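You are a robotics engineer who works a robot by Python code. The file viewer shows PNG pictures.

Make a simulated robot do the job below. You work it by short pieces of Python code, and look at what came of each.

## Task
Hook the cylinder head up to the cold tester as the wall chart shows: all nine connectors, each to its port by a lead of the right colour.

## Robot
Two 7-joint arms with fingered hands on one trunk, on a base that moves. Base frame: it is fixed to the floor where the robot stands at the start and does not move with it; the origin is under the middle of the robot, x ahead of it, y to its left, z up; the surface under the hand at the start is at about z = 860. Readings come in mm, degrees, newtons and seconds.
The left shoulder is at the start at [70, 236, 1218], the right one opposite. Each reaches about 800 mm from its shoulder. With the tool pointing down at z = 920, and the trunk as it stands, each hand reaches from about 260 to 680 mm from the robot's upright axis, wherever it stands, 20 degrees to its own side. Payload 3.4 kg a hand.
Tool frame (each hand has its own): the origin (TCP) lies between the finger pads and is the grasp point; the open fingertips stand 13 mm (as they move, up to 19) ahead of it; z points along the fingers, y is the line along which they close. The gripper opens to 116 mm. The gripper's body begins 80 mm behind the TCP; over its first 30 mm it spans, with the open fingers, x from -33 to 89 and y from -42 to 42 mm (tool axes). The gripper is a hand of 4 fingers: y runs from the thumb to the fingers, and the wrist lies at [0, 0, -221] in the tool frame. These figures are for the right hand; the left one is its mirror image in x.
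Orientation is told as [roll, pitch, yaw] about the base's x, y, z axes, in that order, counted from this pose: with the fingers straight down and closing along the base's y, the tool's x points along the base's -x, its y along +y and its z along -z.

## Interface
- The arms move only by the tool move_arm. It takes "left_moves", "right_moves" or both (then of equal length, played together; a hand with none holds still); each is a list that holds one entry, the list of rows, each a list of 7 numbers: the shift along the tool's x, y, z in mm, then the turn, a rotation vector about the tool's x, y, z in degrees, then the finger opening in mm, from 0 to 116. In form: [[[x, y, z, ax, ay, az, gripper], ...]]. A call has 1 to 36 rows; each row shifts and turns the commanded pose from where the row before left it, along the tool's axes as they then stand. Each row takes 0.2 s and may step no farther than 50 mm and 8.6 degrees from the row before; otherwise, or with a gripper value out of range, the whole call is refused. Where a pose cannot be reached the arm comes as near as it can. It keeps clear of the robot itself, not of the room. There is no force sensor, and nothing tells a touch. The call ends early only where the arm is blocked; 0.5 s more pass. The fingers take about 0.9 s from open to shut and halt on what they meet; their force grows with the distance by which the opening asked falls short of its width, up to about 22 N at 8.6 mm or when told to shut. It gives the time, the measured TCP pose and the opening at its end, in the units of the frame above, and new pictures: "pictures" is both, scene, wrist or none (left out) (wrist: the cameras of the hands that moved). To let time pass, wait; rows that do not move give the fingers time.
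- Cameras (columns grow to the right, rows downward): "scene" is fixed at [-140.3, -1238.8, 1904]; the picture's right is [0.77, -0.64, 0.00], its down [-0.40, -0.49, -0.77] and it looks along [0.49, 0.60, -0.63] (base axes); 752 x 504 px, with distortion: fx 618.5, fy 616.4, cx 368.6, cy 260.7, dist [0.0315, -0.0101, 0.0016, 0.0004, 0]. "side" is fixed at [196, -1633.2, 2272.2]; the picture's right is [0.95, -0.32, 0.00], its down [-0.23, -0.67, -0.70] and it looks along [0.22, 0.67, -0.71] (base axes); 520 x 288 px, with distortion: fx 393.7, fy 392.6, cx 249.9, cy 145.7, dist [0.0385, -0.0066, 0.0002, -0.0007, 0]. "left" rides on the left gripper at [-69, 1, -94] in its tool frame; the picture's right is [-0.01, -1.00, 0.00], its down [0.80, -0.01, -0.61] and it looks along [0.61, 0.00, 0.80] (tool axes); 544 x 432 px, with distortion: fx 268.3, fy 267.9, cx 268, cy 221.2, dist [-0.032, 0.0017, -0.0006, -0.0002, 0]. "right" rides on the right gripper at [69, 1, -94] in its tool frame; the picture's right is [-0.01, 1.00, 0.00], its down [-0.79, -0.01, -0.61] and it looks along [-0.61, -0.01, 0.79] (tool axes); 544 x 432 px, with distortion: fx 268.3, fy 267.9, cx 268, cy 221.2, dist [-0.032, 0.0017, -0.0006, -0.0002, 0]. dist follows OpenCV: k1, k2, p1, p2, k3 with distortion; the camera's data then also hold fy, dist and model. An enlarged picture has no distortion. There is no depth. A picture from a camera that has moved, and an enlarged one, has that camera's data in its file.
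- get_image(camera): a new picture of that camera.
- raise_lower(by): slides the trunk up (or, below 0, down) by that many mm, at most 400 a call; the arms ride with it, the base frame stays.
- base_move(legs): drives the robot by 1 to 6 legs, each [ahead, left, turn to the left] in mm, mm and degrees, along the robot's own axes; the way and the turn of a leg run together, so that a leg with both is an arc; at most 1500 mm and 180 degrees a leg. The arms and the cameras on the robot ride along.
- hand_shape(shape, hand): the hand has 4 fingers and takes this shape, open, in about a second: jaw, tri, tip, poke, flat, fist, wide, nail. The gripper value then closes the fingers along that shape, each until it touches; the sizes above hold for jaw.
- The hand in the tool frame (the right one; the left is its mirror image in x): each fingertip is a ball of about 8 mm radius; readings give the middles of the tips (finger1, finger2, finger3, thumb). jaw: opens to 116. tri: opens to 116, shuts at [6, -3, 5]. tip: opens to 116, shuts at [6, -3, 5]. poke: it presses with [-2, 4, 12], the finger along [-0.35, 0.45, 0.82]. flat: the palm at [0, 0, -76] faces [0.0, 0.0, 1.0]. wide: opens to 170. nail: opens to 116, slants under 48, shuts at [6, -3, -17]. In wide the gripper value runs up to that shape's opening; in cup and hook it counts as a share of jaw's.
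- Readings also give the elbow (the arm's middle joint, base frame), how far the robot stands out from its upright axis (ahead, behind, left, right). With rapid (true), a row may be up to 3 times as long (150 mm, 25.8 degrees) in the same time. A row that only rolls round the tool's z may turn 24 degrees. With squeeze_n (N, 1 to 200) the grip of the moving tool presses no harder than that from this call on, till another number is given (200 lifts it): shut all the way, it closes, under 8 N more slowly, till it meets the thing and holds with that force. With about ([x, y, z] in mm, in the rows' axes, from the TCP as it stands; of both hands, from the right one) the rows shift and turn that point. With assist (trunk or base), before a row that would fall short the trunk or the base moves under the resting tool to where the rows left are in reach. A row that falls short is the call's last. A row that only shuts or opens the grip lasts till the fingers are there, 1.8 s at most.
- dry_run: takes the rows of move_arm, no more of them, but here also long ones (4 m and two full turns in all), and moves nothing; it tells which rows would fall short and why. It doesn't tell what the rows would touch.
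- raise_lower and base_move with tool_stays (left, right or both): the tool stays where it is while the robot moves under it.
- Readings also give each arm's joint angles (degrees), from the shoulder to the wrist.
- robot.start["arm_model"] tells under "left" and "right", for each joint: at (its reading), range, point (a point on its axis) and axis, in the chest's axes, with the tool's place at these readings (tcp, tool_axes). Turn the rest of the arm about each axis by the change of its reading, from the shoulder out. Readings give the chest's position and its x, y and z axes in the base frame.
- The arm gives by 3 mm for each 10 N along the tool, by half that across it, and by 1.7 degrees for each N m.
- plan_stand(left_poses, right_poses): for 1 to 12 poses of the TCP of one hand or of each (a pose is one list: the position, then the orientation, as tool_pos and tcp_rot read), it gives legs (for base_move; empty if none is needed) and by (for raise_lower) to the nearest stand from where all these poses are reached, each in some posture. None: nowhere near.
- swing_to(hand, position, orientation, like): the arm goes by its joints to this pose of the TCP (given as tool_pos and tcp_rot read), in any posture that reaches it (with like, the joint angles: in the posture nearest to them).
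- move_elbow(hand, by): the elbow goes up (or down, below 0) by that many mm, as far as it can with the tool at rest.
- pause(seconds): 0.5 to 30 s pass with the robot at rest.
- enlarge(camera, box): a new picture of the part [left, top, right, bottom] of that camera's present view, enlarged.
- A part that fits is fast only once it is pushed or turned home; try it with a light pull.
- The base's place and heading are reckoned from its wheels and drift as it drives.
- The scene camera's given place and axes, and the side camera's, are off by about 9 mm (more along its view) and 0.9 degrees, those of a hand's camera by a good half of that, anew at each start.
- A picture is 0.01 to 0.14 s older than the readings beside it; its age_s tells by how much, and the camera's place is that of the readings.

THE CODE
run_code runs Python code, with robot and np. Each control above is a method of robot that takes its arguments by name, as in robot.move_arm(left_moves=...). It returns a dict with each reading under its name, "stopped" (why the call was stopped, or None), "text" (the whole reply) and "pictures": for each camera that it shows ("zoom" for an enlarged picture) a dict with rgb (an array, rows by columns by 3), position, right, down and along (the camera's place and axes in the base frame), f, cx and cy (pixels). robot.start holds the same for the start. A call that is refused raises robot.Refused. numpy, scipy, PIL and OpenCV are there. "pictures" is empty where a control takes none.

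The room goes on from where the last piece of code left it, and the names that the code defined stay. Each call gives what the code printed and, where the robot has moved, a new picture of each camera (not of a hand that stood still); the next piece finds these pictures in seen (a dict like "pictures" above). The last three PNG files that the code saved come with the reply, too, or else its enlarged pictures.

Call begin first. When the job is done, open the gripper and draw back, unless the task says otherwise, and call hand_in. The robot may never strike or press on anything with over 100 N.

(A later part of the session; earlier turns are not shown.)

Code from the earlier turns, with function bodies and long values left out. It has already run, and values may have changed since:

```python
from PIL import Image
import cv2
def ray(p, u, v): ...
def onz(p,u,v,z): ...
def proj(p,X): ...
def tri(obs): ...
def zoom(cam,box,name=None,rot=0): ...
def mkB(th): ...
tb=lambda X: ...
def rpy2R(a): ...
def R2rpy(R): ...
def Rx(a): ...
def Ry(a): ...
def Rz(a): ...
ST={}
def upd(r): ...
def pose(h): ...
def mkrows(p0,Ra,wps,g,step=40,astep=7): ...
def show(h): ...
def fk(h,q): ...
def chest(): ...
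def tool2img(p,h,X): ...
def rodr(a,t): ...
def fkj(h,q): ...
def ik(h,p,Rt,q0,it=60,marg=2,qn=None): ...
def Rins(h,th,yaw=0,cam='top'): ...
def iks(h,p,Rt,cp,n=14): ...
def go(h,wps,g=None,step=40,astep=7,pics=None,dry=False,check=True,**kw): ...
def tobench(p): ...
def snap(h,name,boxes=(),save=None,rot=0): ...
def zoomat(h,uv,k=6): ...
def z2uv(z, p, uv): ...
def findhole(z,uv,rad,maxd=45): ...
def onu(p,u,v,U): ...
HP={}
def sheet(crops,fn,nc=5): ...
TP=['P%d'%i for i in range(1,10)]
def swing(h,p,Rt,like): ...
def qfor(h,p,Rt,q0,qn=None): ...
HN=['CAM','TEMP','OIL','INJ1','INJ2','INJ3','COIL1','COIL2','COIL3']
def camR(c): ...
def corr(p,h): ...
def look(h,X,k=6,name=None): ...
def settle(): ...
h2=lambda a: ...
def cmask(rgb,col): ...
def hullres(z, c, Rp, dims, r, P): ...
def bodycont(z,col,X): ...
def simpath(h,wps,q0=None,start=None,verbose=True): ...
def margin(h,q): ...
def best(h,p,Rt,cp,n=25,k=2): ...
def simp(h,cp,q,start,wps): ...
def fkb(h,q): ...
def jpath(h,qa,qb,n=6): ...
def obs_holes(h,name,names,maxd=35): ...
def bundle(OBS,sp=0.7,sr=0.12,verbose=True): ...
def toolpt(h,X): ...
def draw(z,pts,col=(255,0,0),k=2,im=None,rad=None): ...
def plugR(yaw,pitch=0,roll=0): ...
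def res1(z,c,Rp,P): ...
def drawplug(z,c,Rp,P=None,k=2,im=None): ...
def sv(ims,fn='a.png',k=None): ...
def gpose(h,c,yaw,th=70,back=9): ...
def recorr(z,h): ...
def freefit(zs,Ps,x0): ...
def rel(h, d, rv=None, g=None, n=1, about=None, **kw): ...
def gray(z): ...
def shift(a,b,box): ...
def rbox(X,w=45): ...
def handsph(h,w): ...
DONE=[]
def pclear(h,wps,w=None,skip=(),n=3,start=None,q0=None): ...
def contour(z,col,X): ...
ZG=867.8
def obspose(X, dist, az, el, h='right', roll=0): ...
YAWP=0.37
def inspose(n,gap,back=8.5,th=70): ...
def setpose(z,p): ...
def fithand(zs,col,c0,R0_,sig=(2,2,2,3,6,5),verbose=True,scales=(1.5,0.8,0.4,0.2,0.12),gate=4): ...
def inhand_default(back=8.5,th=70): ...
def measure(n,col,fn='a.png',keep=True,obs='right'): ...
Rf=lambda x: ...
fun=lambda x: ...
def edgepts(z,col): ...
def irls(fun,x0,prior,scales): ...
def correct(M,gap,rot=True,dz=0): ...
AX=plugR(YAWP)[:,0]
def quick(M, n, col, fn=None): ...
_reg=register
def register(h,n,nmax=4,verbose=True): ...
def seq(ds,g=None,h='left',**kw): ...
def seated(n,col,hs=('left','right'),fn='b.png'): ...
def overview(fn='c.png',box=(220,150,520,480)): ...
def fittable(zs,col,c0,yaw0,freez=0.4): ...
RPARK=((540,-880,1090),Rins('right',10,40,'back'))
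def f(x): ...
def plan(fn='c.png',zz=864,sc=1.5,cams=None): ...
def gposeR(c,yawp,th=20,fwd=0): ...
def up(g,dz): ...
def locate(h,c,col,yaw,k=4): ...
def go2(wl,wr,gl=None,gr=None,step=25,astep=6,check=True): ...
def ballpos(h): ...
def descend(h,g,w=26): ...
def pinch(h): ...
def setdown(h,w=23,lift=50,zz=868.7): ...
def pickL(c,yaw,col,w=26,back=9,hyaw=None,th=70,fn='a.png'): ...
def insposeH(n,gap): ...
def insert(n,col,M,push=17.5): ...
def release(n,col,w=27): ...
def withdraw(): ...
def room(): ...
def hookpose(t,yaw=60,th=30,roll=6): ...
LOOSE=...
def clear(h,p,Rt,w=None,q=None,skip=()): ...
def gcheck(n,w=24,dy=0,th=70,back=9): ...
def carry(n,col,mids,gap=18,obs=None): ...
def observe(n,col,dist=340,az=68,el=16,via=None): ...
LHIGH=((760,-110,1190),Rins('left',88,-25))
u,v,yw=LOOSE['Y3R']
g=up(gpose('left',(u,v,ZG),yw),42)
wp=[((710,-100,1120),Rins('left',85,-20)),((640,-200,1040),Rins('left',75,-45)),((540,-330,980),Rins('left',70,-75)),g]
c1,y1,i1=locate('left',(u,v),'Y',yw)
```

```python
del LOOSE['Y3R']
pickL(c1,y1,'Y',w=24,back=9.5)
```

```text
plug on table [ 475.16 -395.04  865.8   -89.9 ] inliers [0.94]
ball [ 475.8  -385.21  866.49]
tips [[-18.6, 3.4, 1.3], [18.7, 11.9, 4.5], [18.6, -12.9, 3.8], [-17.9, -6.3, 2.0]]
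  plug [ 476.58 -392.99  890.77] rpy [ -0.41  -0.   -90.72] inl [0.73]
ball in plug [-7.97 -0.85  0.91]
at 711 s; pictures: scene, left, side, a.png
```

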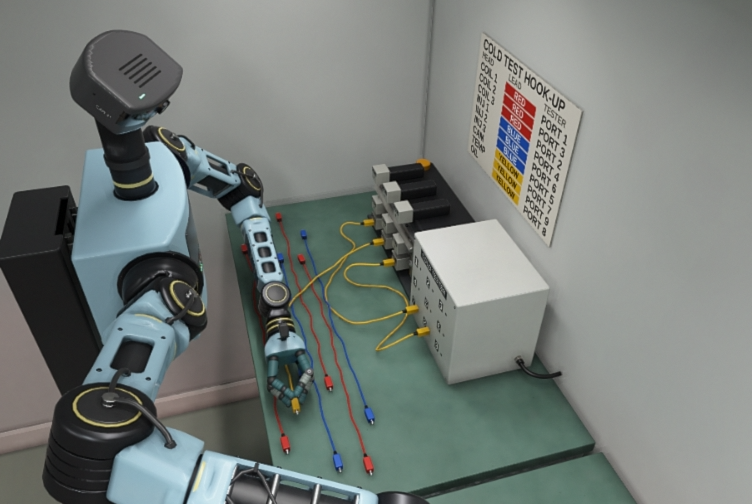

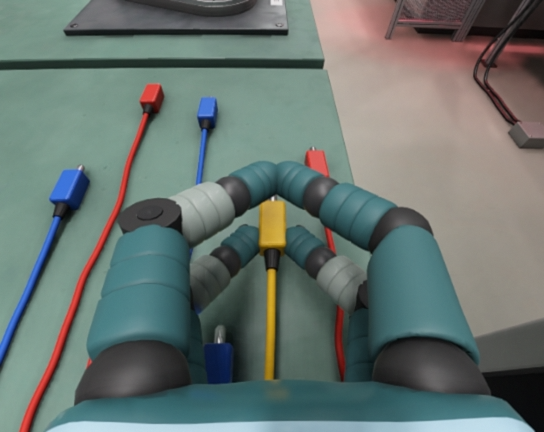

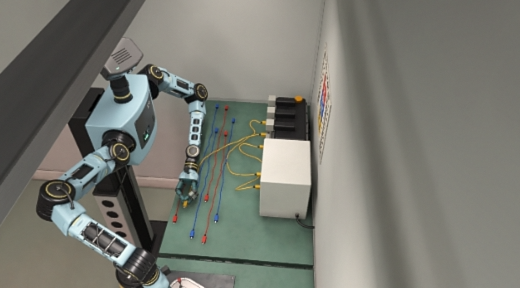

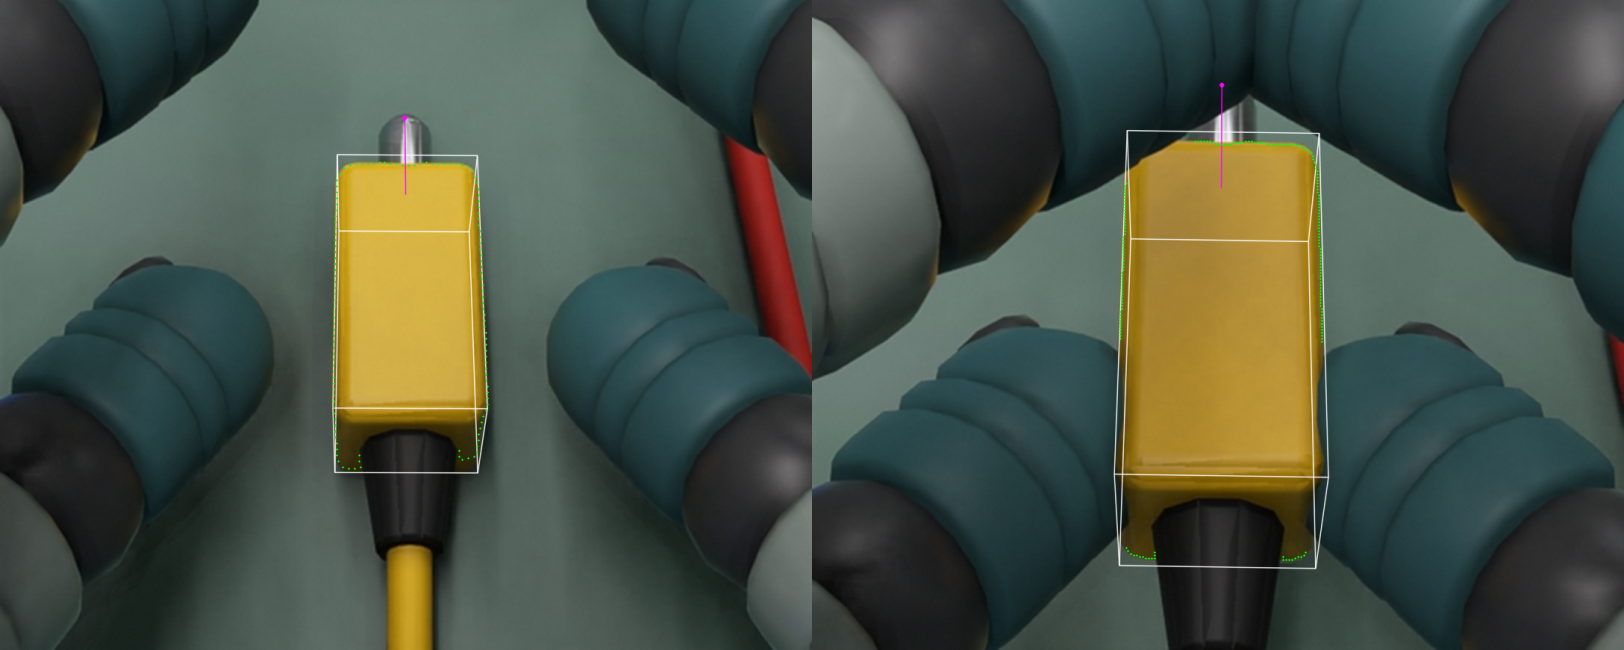

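```python
wp=[gpose('left',(480,-398,960),-90),gpose('left',(520,-415,1050),-82),gpose('left',(610,-455,1070),-72),gpose('left',(680,-475,1040),-62)]
pclear('left',wp,w=10,skip=['table'])
go('left',wp,step=22,astep=6);show('left');overview()
```

```text
left clear [('B3R', 37.9), ('R3R', 46.5), ('R1R', 58.2)] ikerr 0.3 q [  90.    9. -119.  101.  163.   29.   23.]
left pos [ 676.52 -469.14 1061.7 ] rpy [  0.2  -70.1  -62.36] w 9.2 q [92.3, 9.7, -120.4, 102.9, 163.5, 30.2, 25.1] elbow [ 564.28  -18.71 1290.1 ]
at 719 s; pictures: scene, left, side, c.png
```

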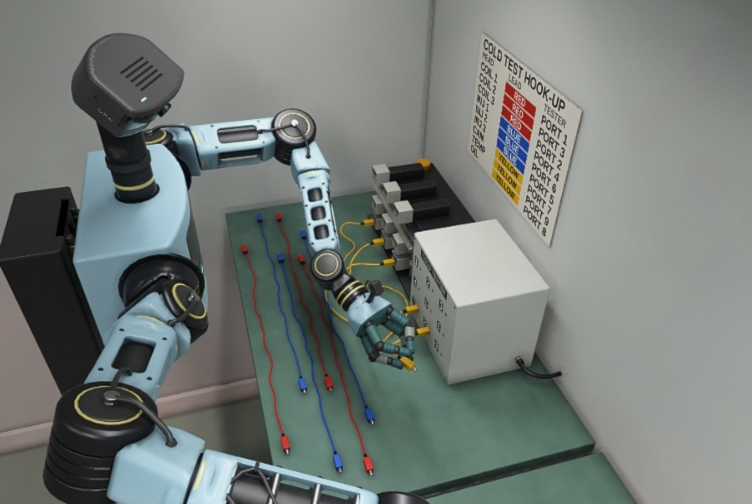

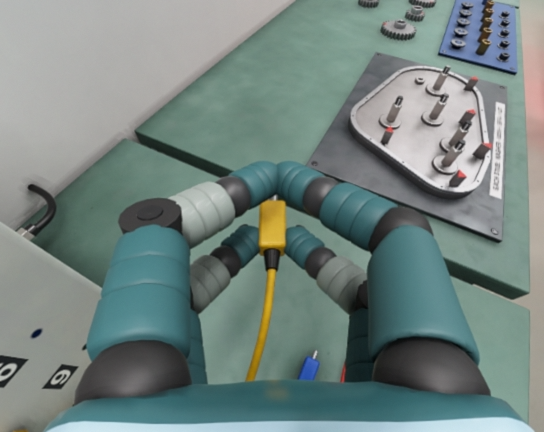

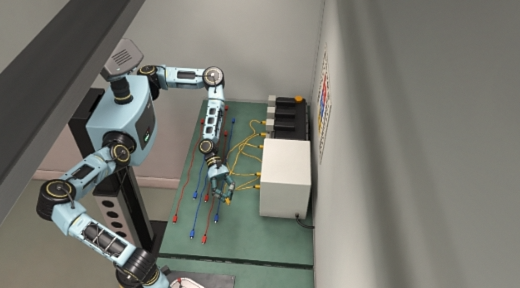

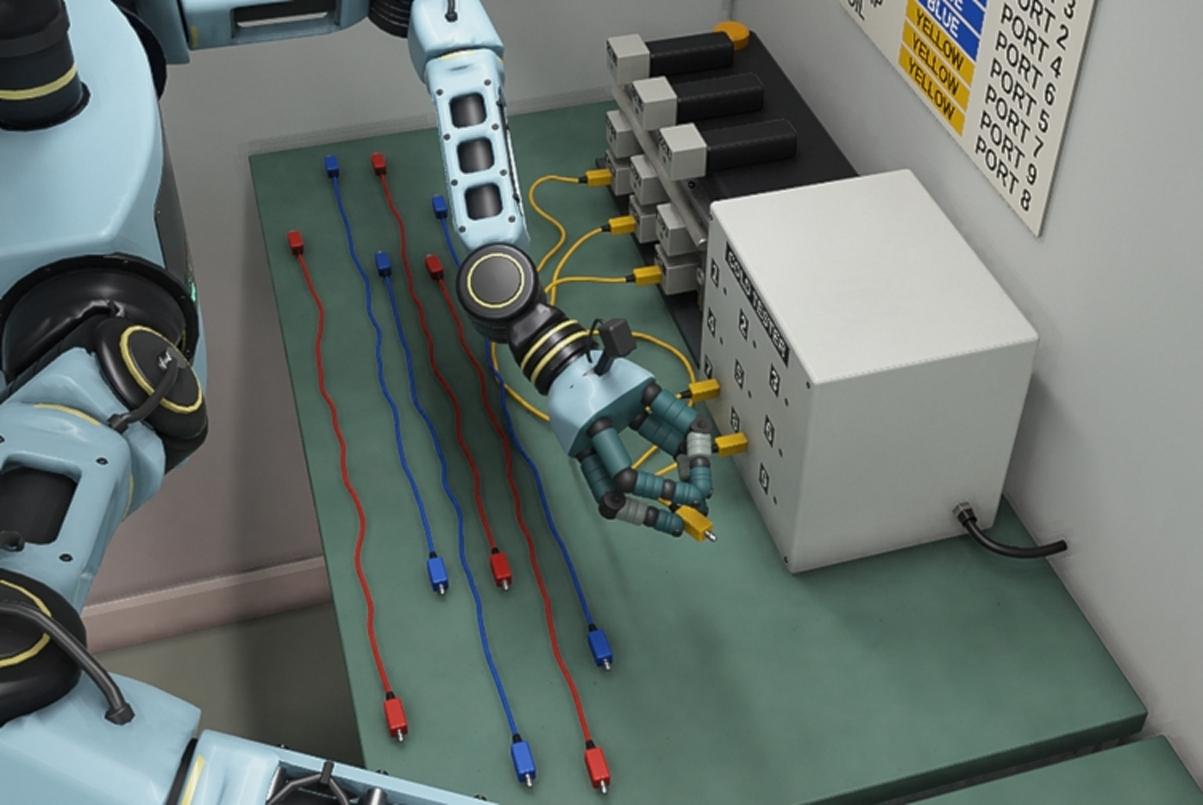

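```python
carry('P9','Y',[gpose('left',(715,-475,960),-48),gpose('left',(730,-430,930),-20)])
OB=((660,-560,1050),Rins('right',30,70,'back'))
o=obspose(HP['P9']-[15,0,0],300,72,15);print(o[0])
pclear('right',[o]);go('right',[o],dry=True)
```

```text
left clear [('tester', 27.4), ('plugP8', 38.9), ('B1R', 69.9)] ikerr 0.0 q [  52.   -4. -103.   72.  163.   81.   17.]
left pos [ 752.04 -361.42  932.9 ] rpy [  0.1  -70.     1.44] w 9.1 q [33.8, -2.6, -80.6, 73.1, 142.0, 74.2, 1.8] elbow [ 446.47  -82.43 1068.3 ]
[ 731.99 -524.18  957.16]
right clear [('table', 75.6), ('R2R', 93.6), ('B1R', 95.3)] ikerr 0.3 q [  40.   61.  -52.   89.  101.  -60. -151.]
every row is in reach
at 727 s; pictures: scene, left, side
```

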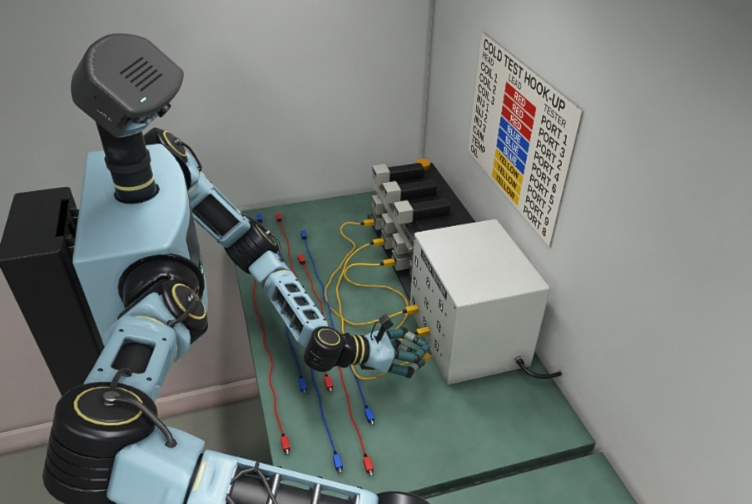

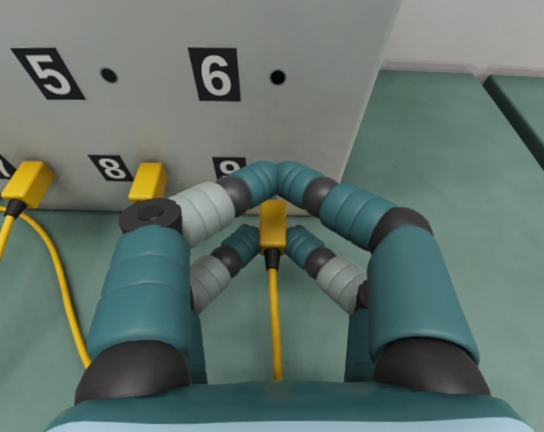

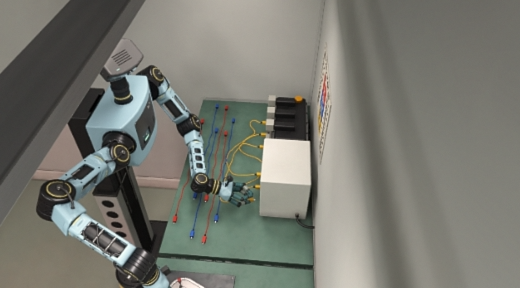

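```python
M=observe('P9','Y',310,72,15)
```

```text
right clear [('table', 78.2), ('R2R', 93.8), ('B1R', 100.9)] ikerr 0.3 q [  40.   63.  -52.   89.  102.  -60. -152.]
  left [('P6', 0.89), ('P5', 0.9)] d [ 1.04 -0.04  0.68 -0.01  0.1  -0.05] res px 0.1
  right [('P6', 0.95), ('P5', 0.97), ('P3', 0.95), ('P2', 0.97)] d [-0.67 -0.08  0.06  0.1  -0.   -0.  ] res px 0.3
  plug [ 758.29 -359.53  914.47] rpy [-1.87 -0.74  0.34] inl [0.82, 0.87]
P9 tip-hole [-18.07   1.24   2.36] yaw -0.03 nose up 0.74 ball in plug [-8.7   0.93 -1.95]
at 738 s; pictures: scene, right, side, b.png
```

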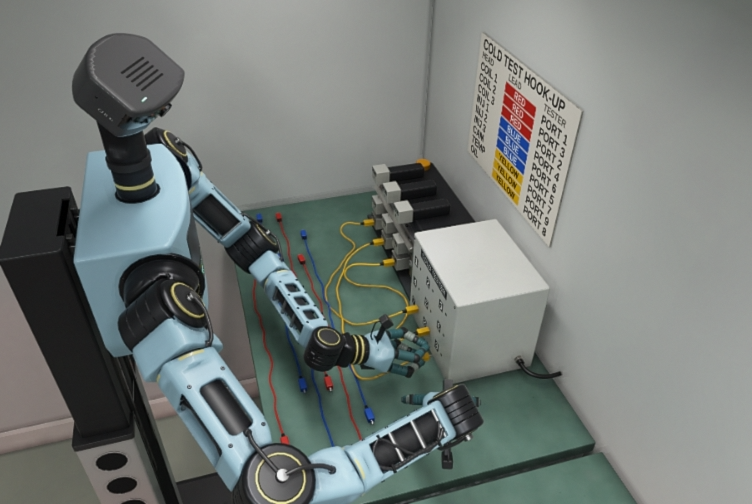

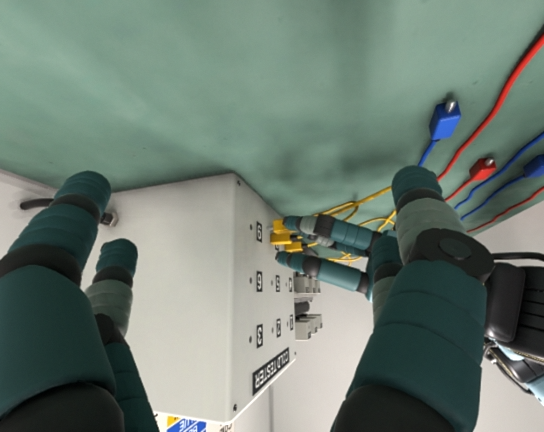

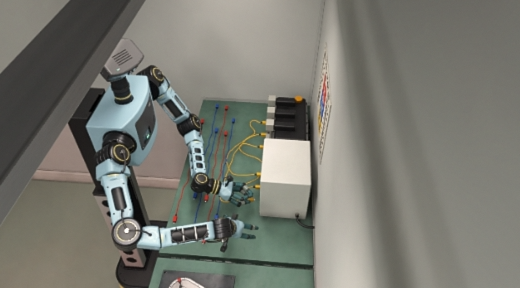

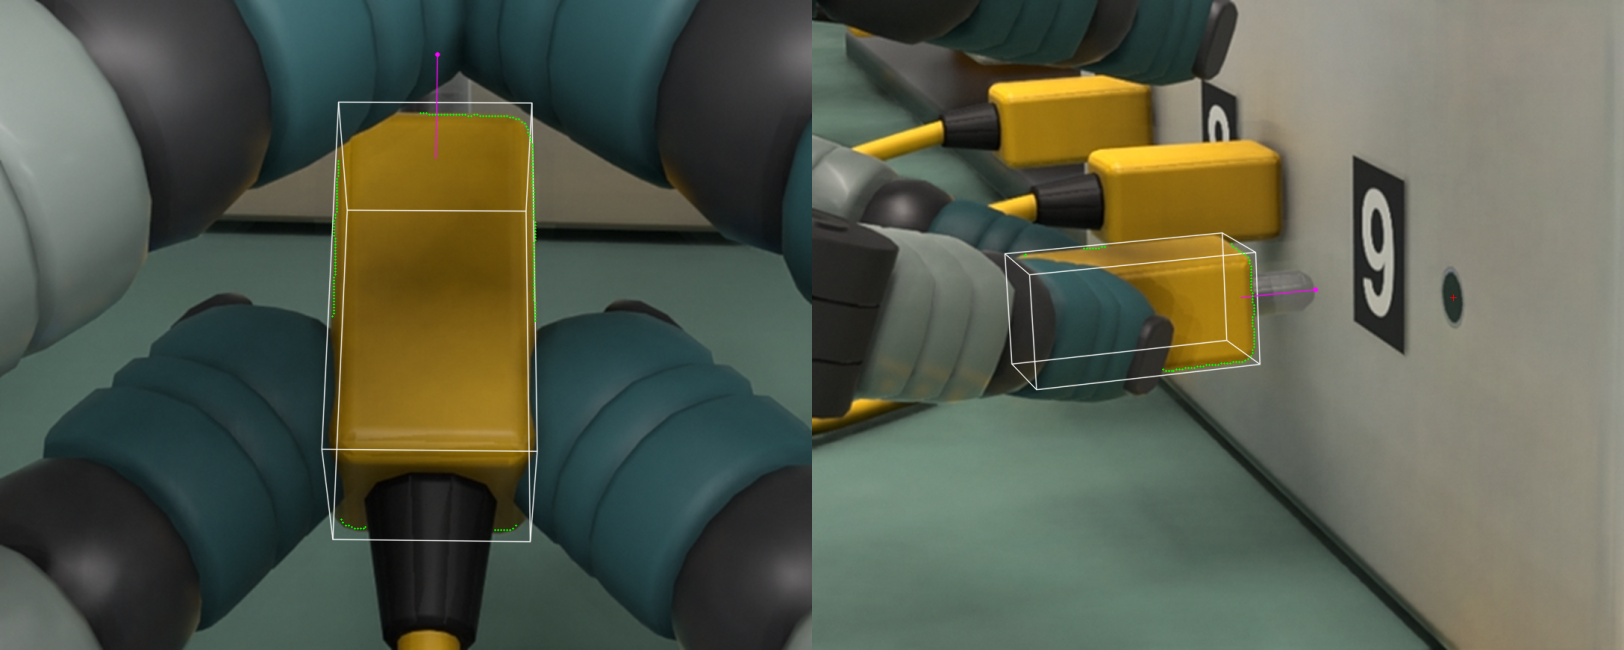

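```python
M=insert('P9','Y',M); release('P9','Y'); withdraw()
```

```text
left [('P6', 0.9), ('P5', 0.9)] d [ 1.93 -0.7   0.69  0.01  0.08  0.02] res px 0.0
  right [('P6', 0.92), ('P5', 1.0), ('P3', 0.96), ('P2', 0.96)] d [-0.82 -0.64  0.4   0.19 -0.02  0.05] res px 0.2
  plug [ 773.97 -361.13  911.62] rpy [-2.36  0.04  0.51] inl [0.72, 0.69]
P9 tip-hole [-2.4  -0.39 -0.82] yaw 0.14 nose up -0.04 ball in plug [-8.18  0.57 -0.38]
  left [('P6', 0.89), ('P5', 0.89)] d [-0.05  0.38 -0.01 -0.01 -0.03  0.05] res px 0.0
  right [('P6', 0.93), ('P5', 1.0), ('P3', 0.95), ('P2', 0.97)] d [-0.81 -0.67  0.4   0.18 -0.02  0.04] res px 0.2
  plug [ 773.57 -361.55  911.91] rpy [-2.53 -0.32  0.92] inl [0.72, 0.75]
P9 tip-hole [-2.81 -0.64 -0.37] yaw 0.55 nose up 0.32 ball in plug [-7.52 -0.57 -0.77]
  left [('P6', 0.9), ('P5', 0.9)] d [-0.26 -0.1   0.49 -0.    0.01 -0.01] res px 0.0
  right [('P6', 0.92), ('P5', 0.98), ('P3', 0.96), ('P2', 0.95)] d [-0.78 -0.72  0.37  0.17 -0.02  0.05] res px 0.2
  plug [ 779.31 -360.99  912.36] rpy [-2.38  0.03  0.8 ] inl [0.83, 0.79]
P9 tip-hole [ 2.93 -0.17 -0.07] yaw 0.43 nose up -0.03 ball in plug [-8.84  0.41 -0.82]
  left [('P6', 0.89), ('P5', 0.89)] d [ 0.33 -0.47  0.46  0.01  0.02  0.02] res px 0.0
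  right [('P6', 0.92), ('P5', 0.96), ('P3', 0.96), ('P2', 0.97)] d [-0.74 -0.67  0.38  0.18 -0.02  0.05] res px 0.2
  plug [ 786.47 -360.8   912.73] rpy [-2.37  0.36  0.79] inl [0.73, 0.83]
P9 tip-hole [10.1  -0.03  0.17] yaw 0.42 nose up -0.36 ball in plug [-7.07 -1.29 -0.69]
tips [[-18.6, 3.4, 1.3], [18.7, 11.9, 4.5], [19.0, -11.9, 4.1], [-17.9, -6.3, 2.0]]
  left [('P6', 0.91), ('P5', 0.91)] d [ 0.18  0.14  0.66 -0.02  0.05 -0.07] res px 0.1
  right [('P6', 0.92), ('P5', 1.0), ('P3', 0.95), ('P2', 0.96)] d [-0.67 -0.76  0.43  0.16 -0.03  0.06] res px 0.2
  plug [ 786.33 -360.62  912.12] rpy [-2.1  -1.29 -0.41] inl [0.84, 0.79]
P9 tip-hole [ 9.95 -0.34  0.24] yaw -0.78 nose up 1.29 ball in plug [-9.31  0.16 -0.39]
P9 seated depth [9.96 0.09 0.18] rpy [-0.23 -0.79  0.29]
at 788 s; pictures: scene, left, side, a.png, b.png
```

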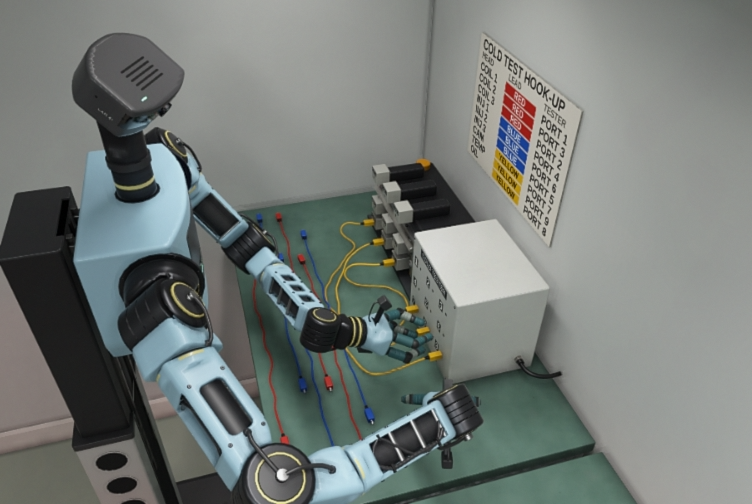

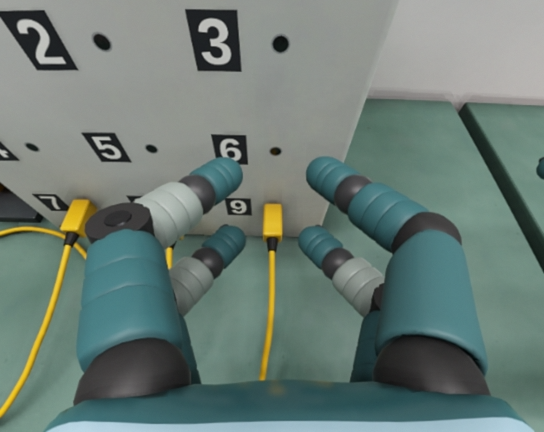

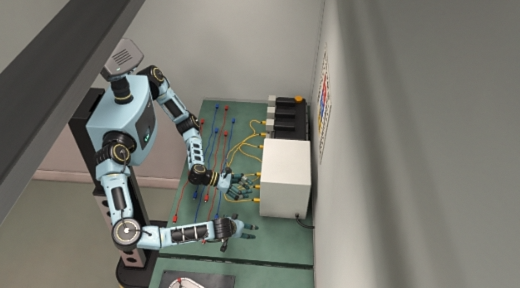

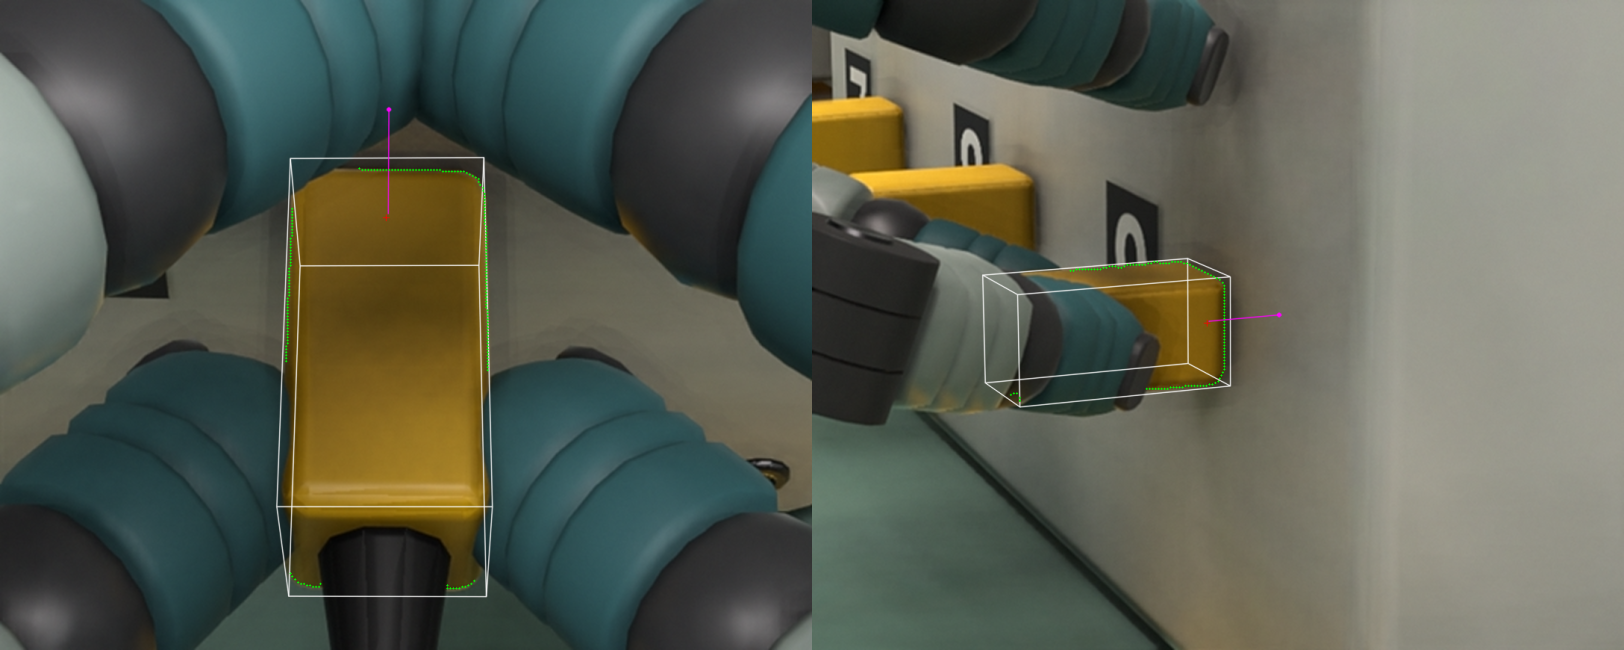

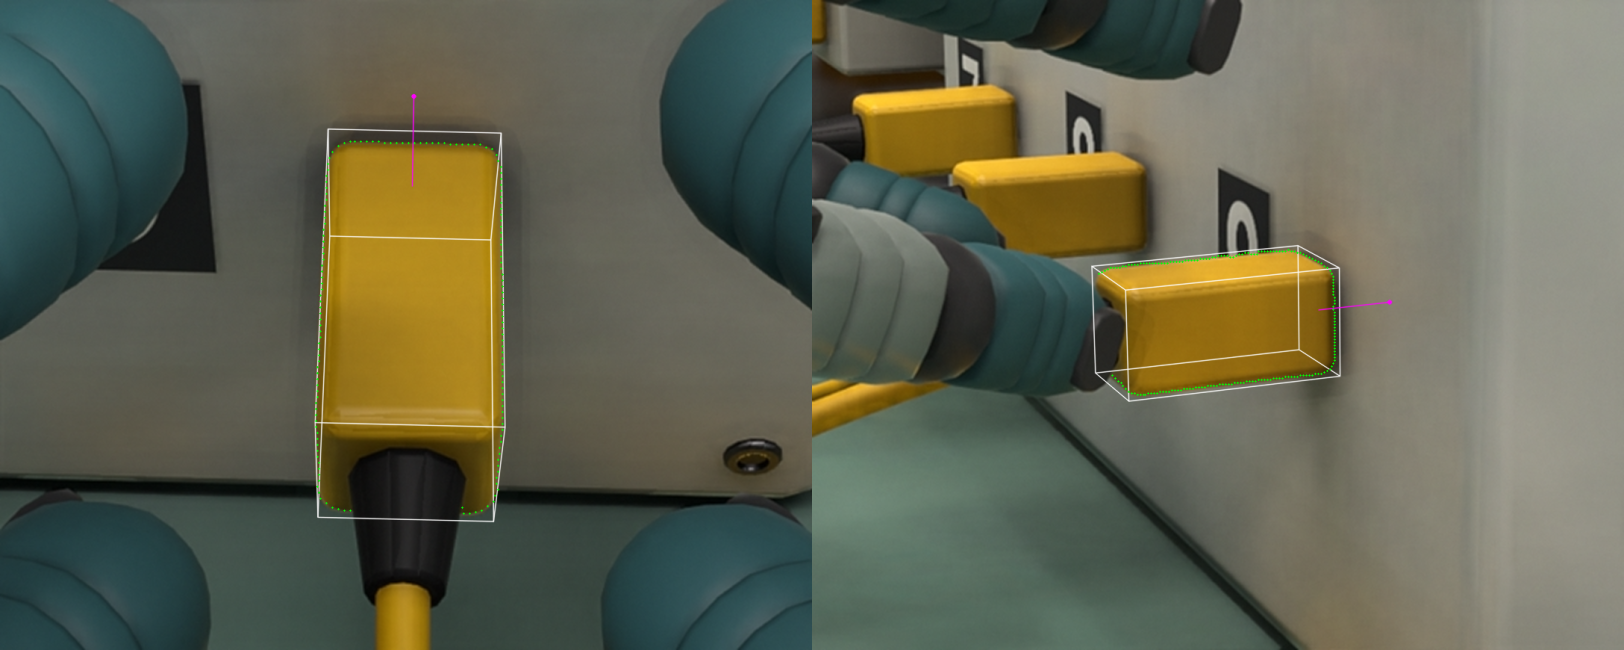

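```python
def park():
    wr=[RPARK]
    assert pclear('right',wr)>4
    go('right',wr)
    p,Rc=pose('left')
    wl=[(np.array([min(p[0],720),p[1],max(p[2],1040)]),Rc),((710,-140,1130),Rins('left',85,-15)),LHIGH]
    assert pclear('left',wl)>4
    go('left',wl)
park();plan()
```

```text
right clear [('table', 83.5), ('R2R', 94.8), ('B1R', 109.0)] ikerr 0.3 q [  34.  117.  -56.   90.  122.  -68. -156.]
left clear [('tester', 38.4), ('plugP9', 50.7), ('plugP8', 66.0)] ikerr 0.3 q [ 35.  73. -53. 132. 158.  29.   2.]
at 793 s; pictures: scene, right, left, side, c.png
```

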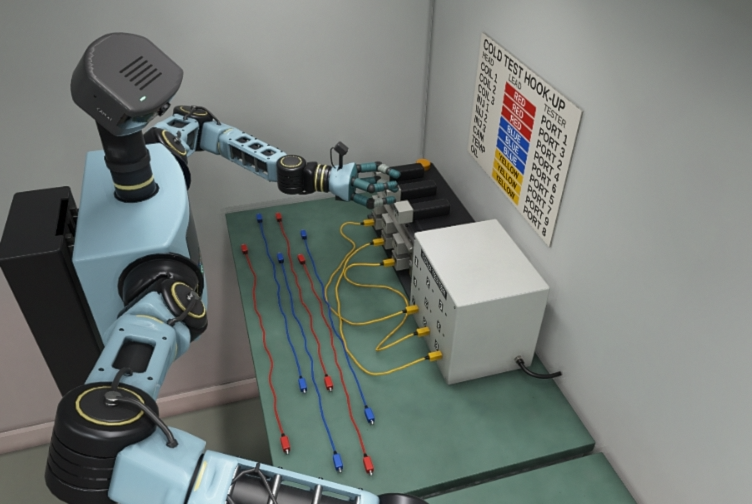

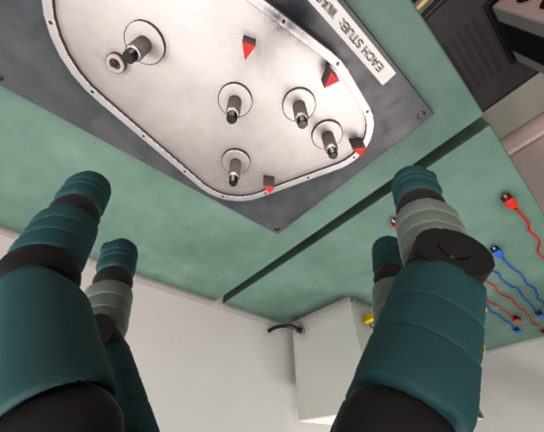

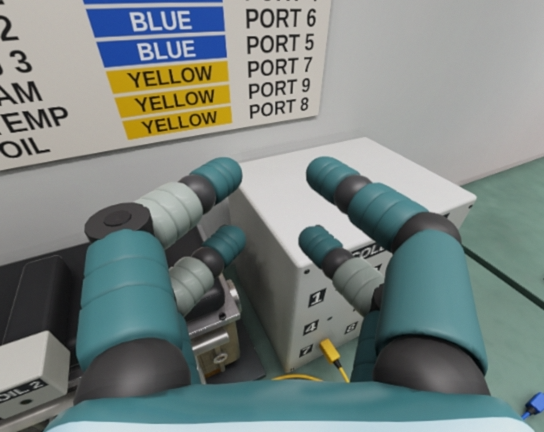

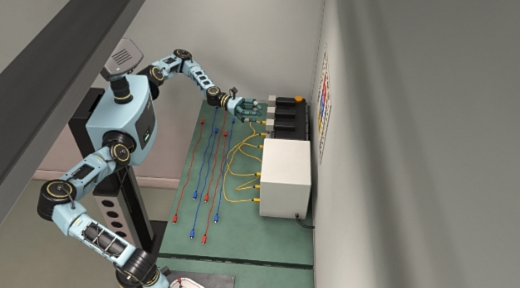

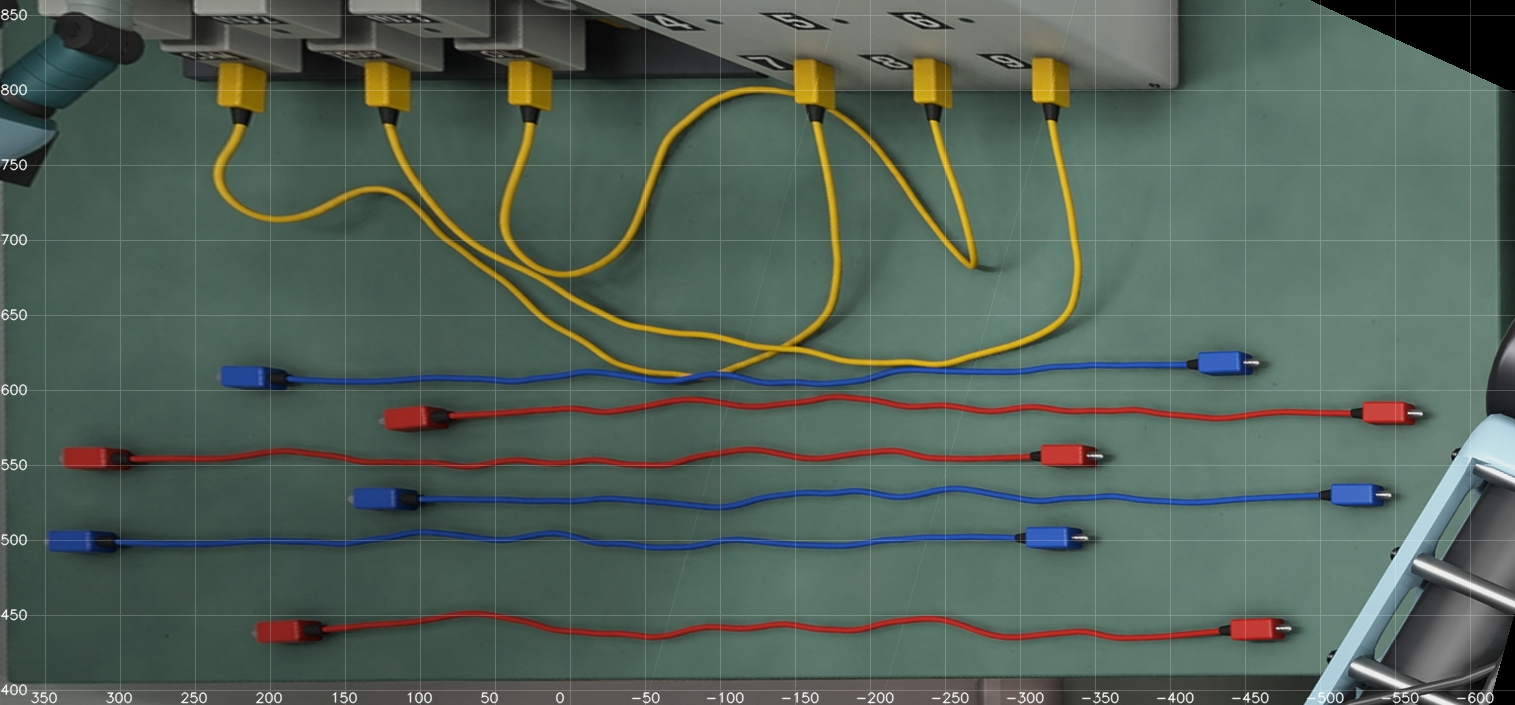

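```python
print(YAWP, AX)
for n in TP+HN: print(n, HP[n])
wp=[((720,-200,1130),Rins('left',80,-10)),((722,-285,1055),Rins('left',70,0))]
pclear('left',wp,w=100)
go('left',wp,g=100)
def rect(z,X,hw,hh,s=0.125):
    A=plugR(YAWP);a=np.arange(-round(hw/s),round(hw/s)+1)*s;b=np.arange(-round(hh/s),round(hh/s)+1)*s
    Aa,Bb=np.meshgrid(a,b);P=X-Aa.reshape(-1,1)*A[:,1]-Bb.reshape(-1,1)*A[:,2]
    uv=proj(z,P).astype(np.float32)
    return cv2.remap(z['rgb'],uv[:,0].reshape(Aa.shape),uv[:,1].reshape(Aa.shape),cv2.INTER_CUBIC)
p,ob=_reg('left','P5',6)
im=rect(p,HP['P5']+[0,0,20],130,110,0.25);Image.fromarray(im).save('a.png')
```

```text
0.37 [1.   0.01 0.  ]
P1 [ 799.14 -209.85 1032.63]
P2 [ 799.63 -285.07 1032.69]
P3 [ 800.15 -360.37 1032.76]
P4 [ 799.24 -209.94  972.45]
P5 [ 799.68 -285.18  972.52]
P6 [ 800.16 -360.45  972.57]
P7 [ 799.28 -210.04  912.29]
P8 [ 799.75 -285.26  912.32]
P9 [ 800.17 -360.51  912.42]
CAM [796.79 151.32 912.59]
TEMP [797.3   60.35 912.64]
OIL [797.85 -30.6  912.71]
INJ1 [796.8  151.37 963.52]
INJ2 [797.31  60.34 963.58]
INJ3 [797.84 -30.6  963.64]
COIL1 [ 796.43  151.19 1057.66]
COIL2 [ 797.16   60.39 1057.62]
COIL3 [ 797.75  -30.51 1057.67]
left clear [('tester', 56.9), ('COIL3', 74.8), ('body', 97.4)] ikerr 0.0 q [ 34.  16. -73. 112. 150.  87. -17.]
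  left [('P5', 0.91), ('P2', 0.89), ('P4', 0.92), ('P6', 0.91), ('P3', 0.89), ('P1', 0.88)] d [ 0.11 -1.02 -0.97  0.07 -0.06 -0.01] res px 0.2
at 795 s; pictures: scene, left, side, a.png
```

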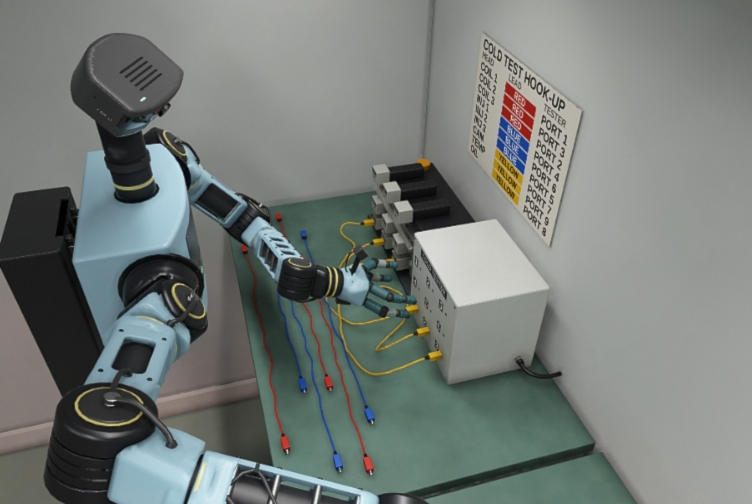

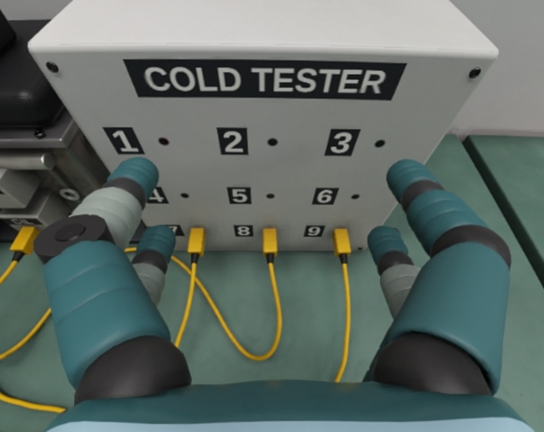

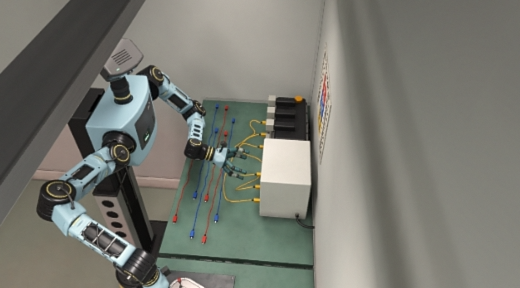

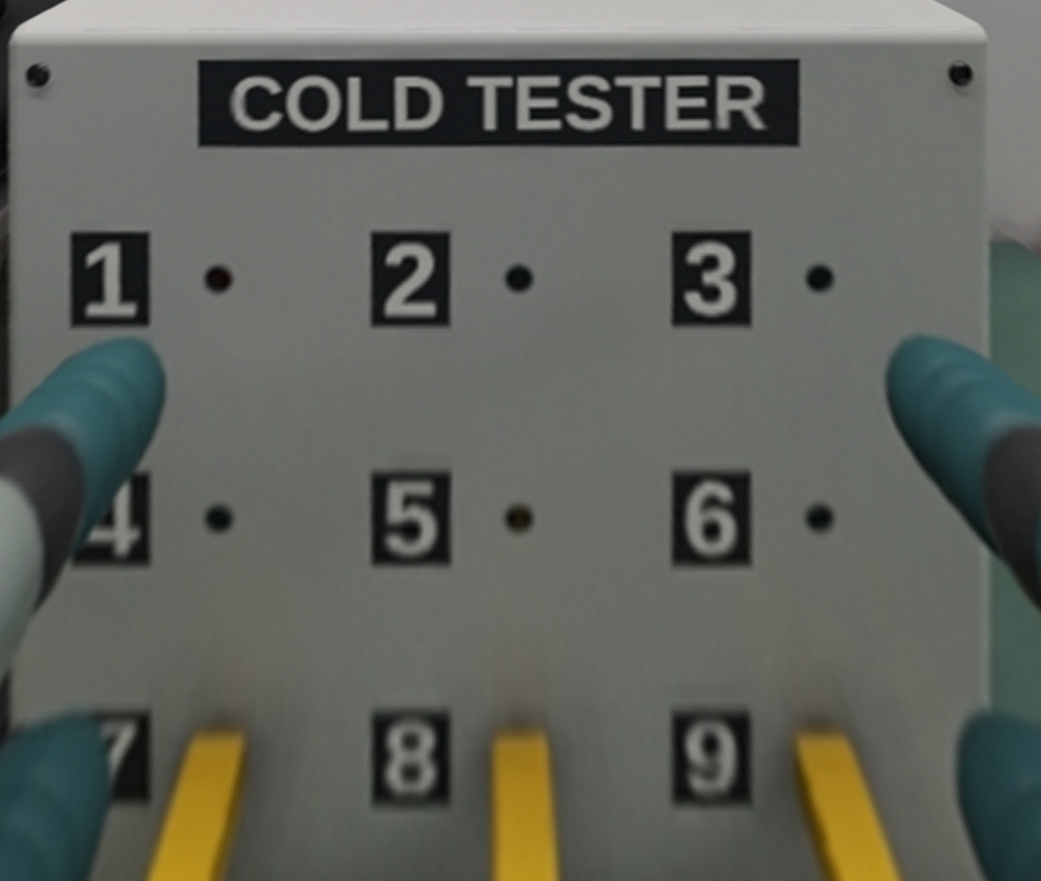

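```python
LM={}
A_=plugR(YAWP)
def addlm(name,p,X,hw,hh,k=4,h='left'):
    z=setpose(zoomat(h,proj(p,X)[0],k),p);im=rect(z,X,hw,hh)
    LM[name]=(np.array(X),hw,hh,im);return im
ims=[]
for n in ['P1','P2','P3','P5','P6']: ims.append(addlm('L'+n,p,HP[n]+A_[:,1]*27,13,14))
for i,dv in enumerate([70,35,0,-30,-60]): ims.append(addlm('CT%d'%i,p,HP['P2']+A_[:,1]*dv+[0,0,43.8],13,14))
go('left',[((722,-225,1050),Rins('left',70,0))],g=100)
p,ob=_reg('left','P4',6)
ims.append(addlm('LP4',p,HP['P4']+A_[:,1]*27,13,14))
Image.fromarray(np.hstack(ims[:6])).save('b.png') if False else None
Image.fromarray(np.vstack([np.hstack(ims[:6]),np.hstack(ims[5:11])])).save('b.png')
wp=[((715,-100,1075),Rins('left',70,0)),((722,60,1075),Rins('left',70,0))]
assert pclear('left',wp,w=100)>5
go('left',wp,g=100)
p,ob=_reg('left','INJ2',6)
im=rect(p,HP['INJ2']+[0,0,40],140,100,0.25);Image.fromarray(im).save('a.png')
```

```text
left [('P4', 0.93), ('P1', 0.9), ('P5', 0.92), ('P2', 0.9), ('P3', 0.91), ('INJ3', 0.89)] d [ 0.65  0.09  0.23 -0.   -0.09 -0.03] res px 0.4
left clear [('COIL1', 58.2), ('COIL3', 58.8), ('COIL2', 59.2)] ikerr 2.8 q [ 65.  93. -98. 133. 161.  42.  14.]
  left [('INJ2', 0.87), ('INJ3', 0.87), ('INJ1', 0.88), ('COIL2', 0.87), ('COIL1', 0.87), ('COIL3', 0.86)] d [ 0.23  0.84 -0.33 -0.08  0.08 -0.04] res px 0.4
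at 801 s; pictures: scene, left, side, b.png, a.png
```

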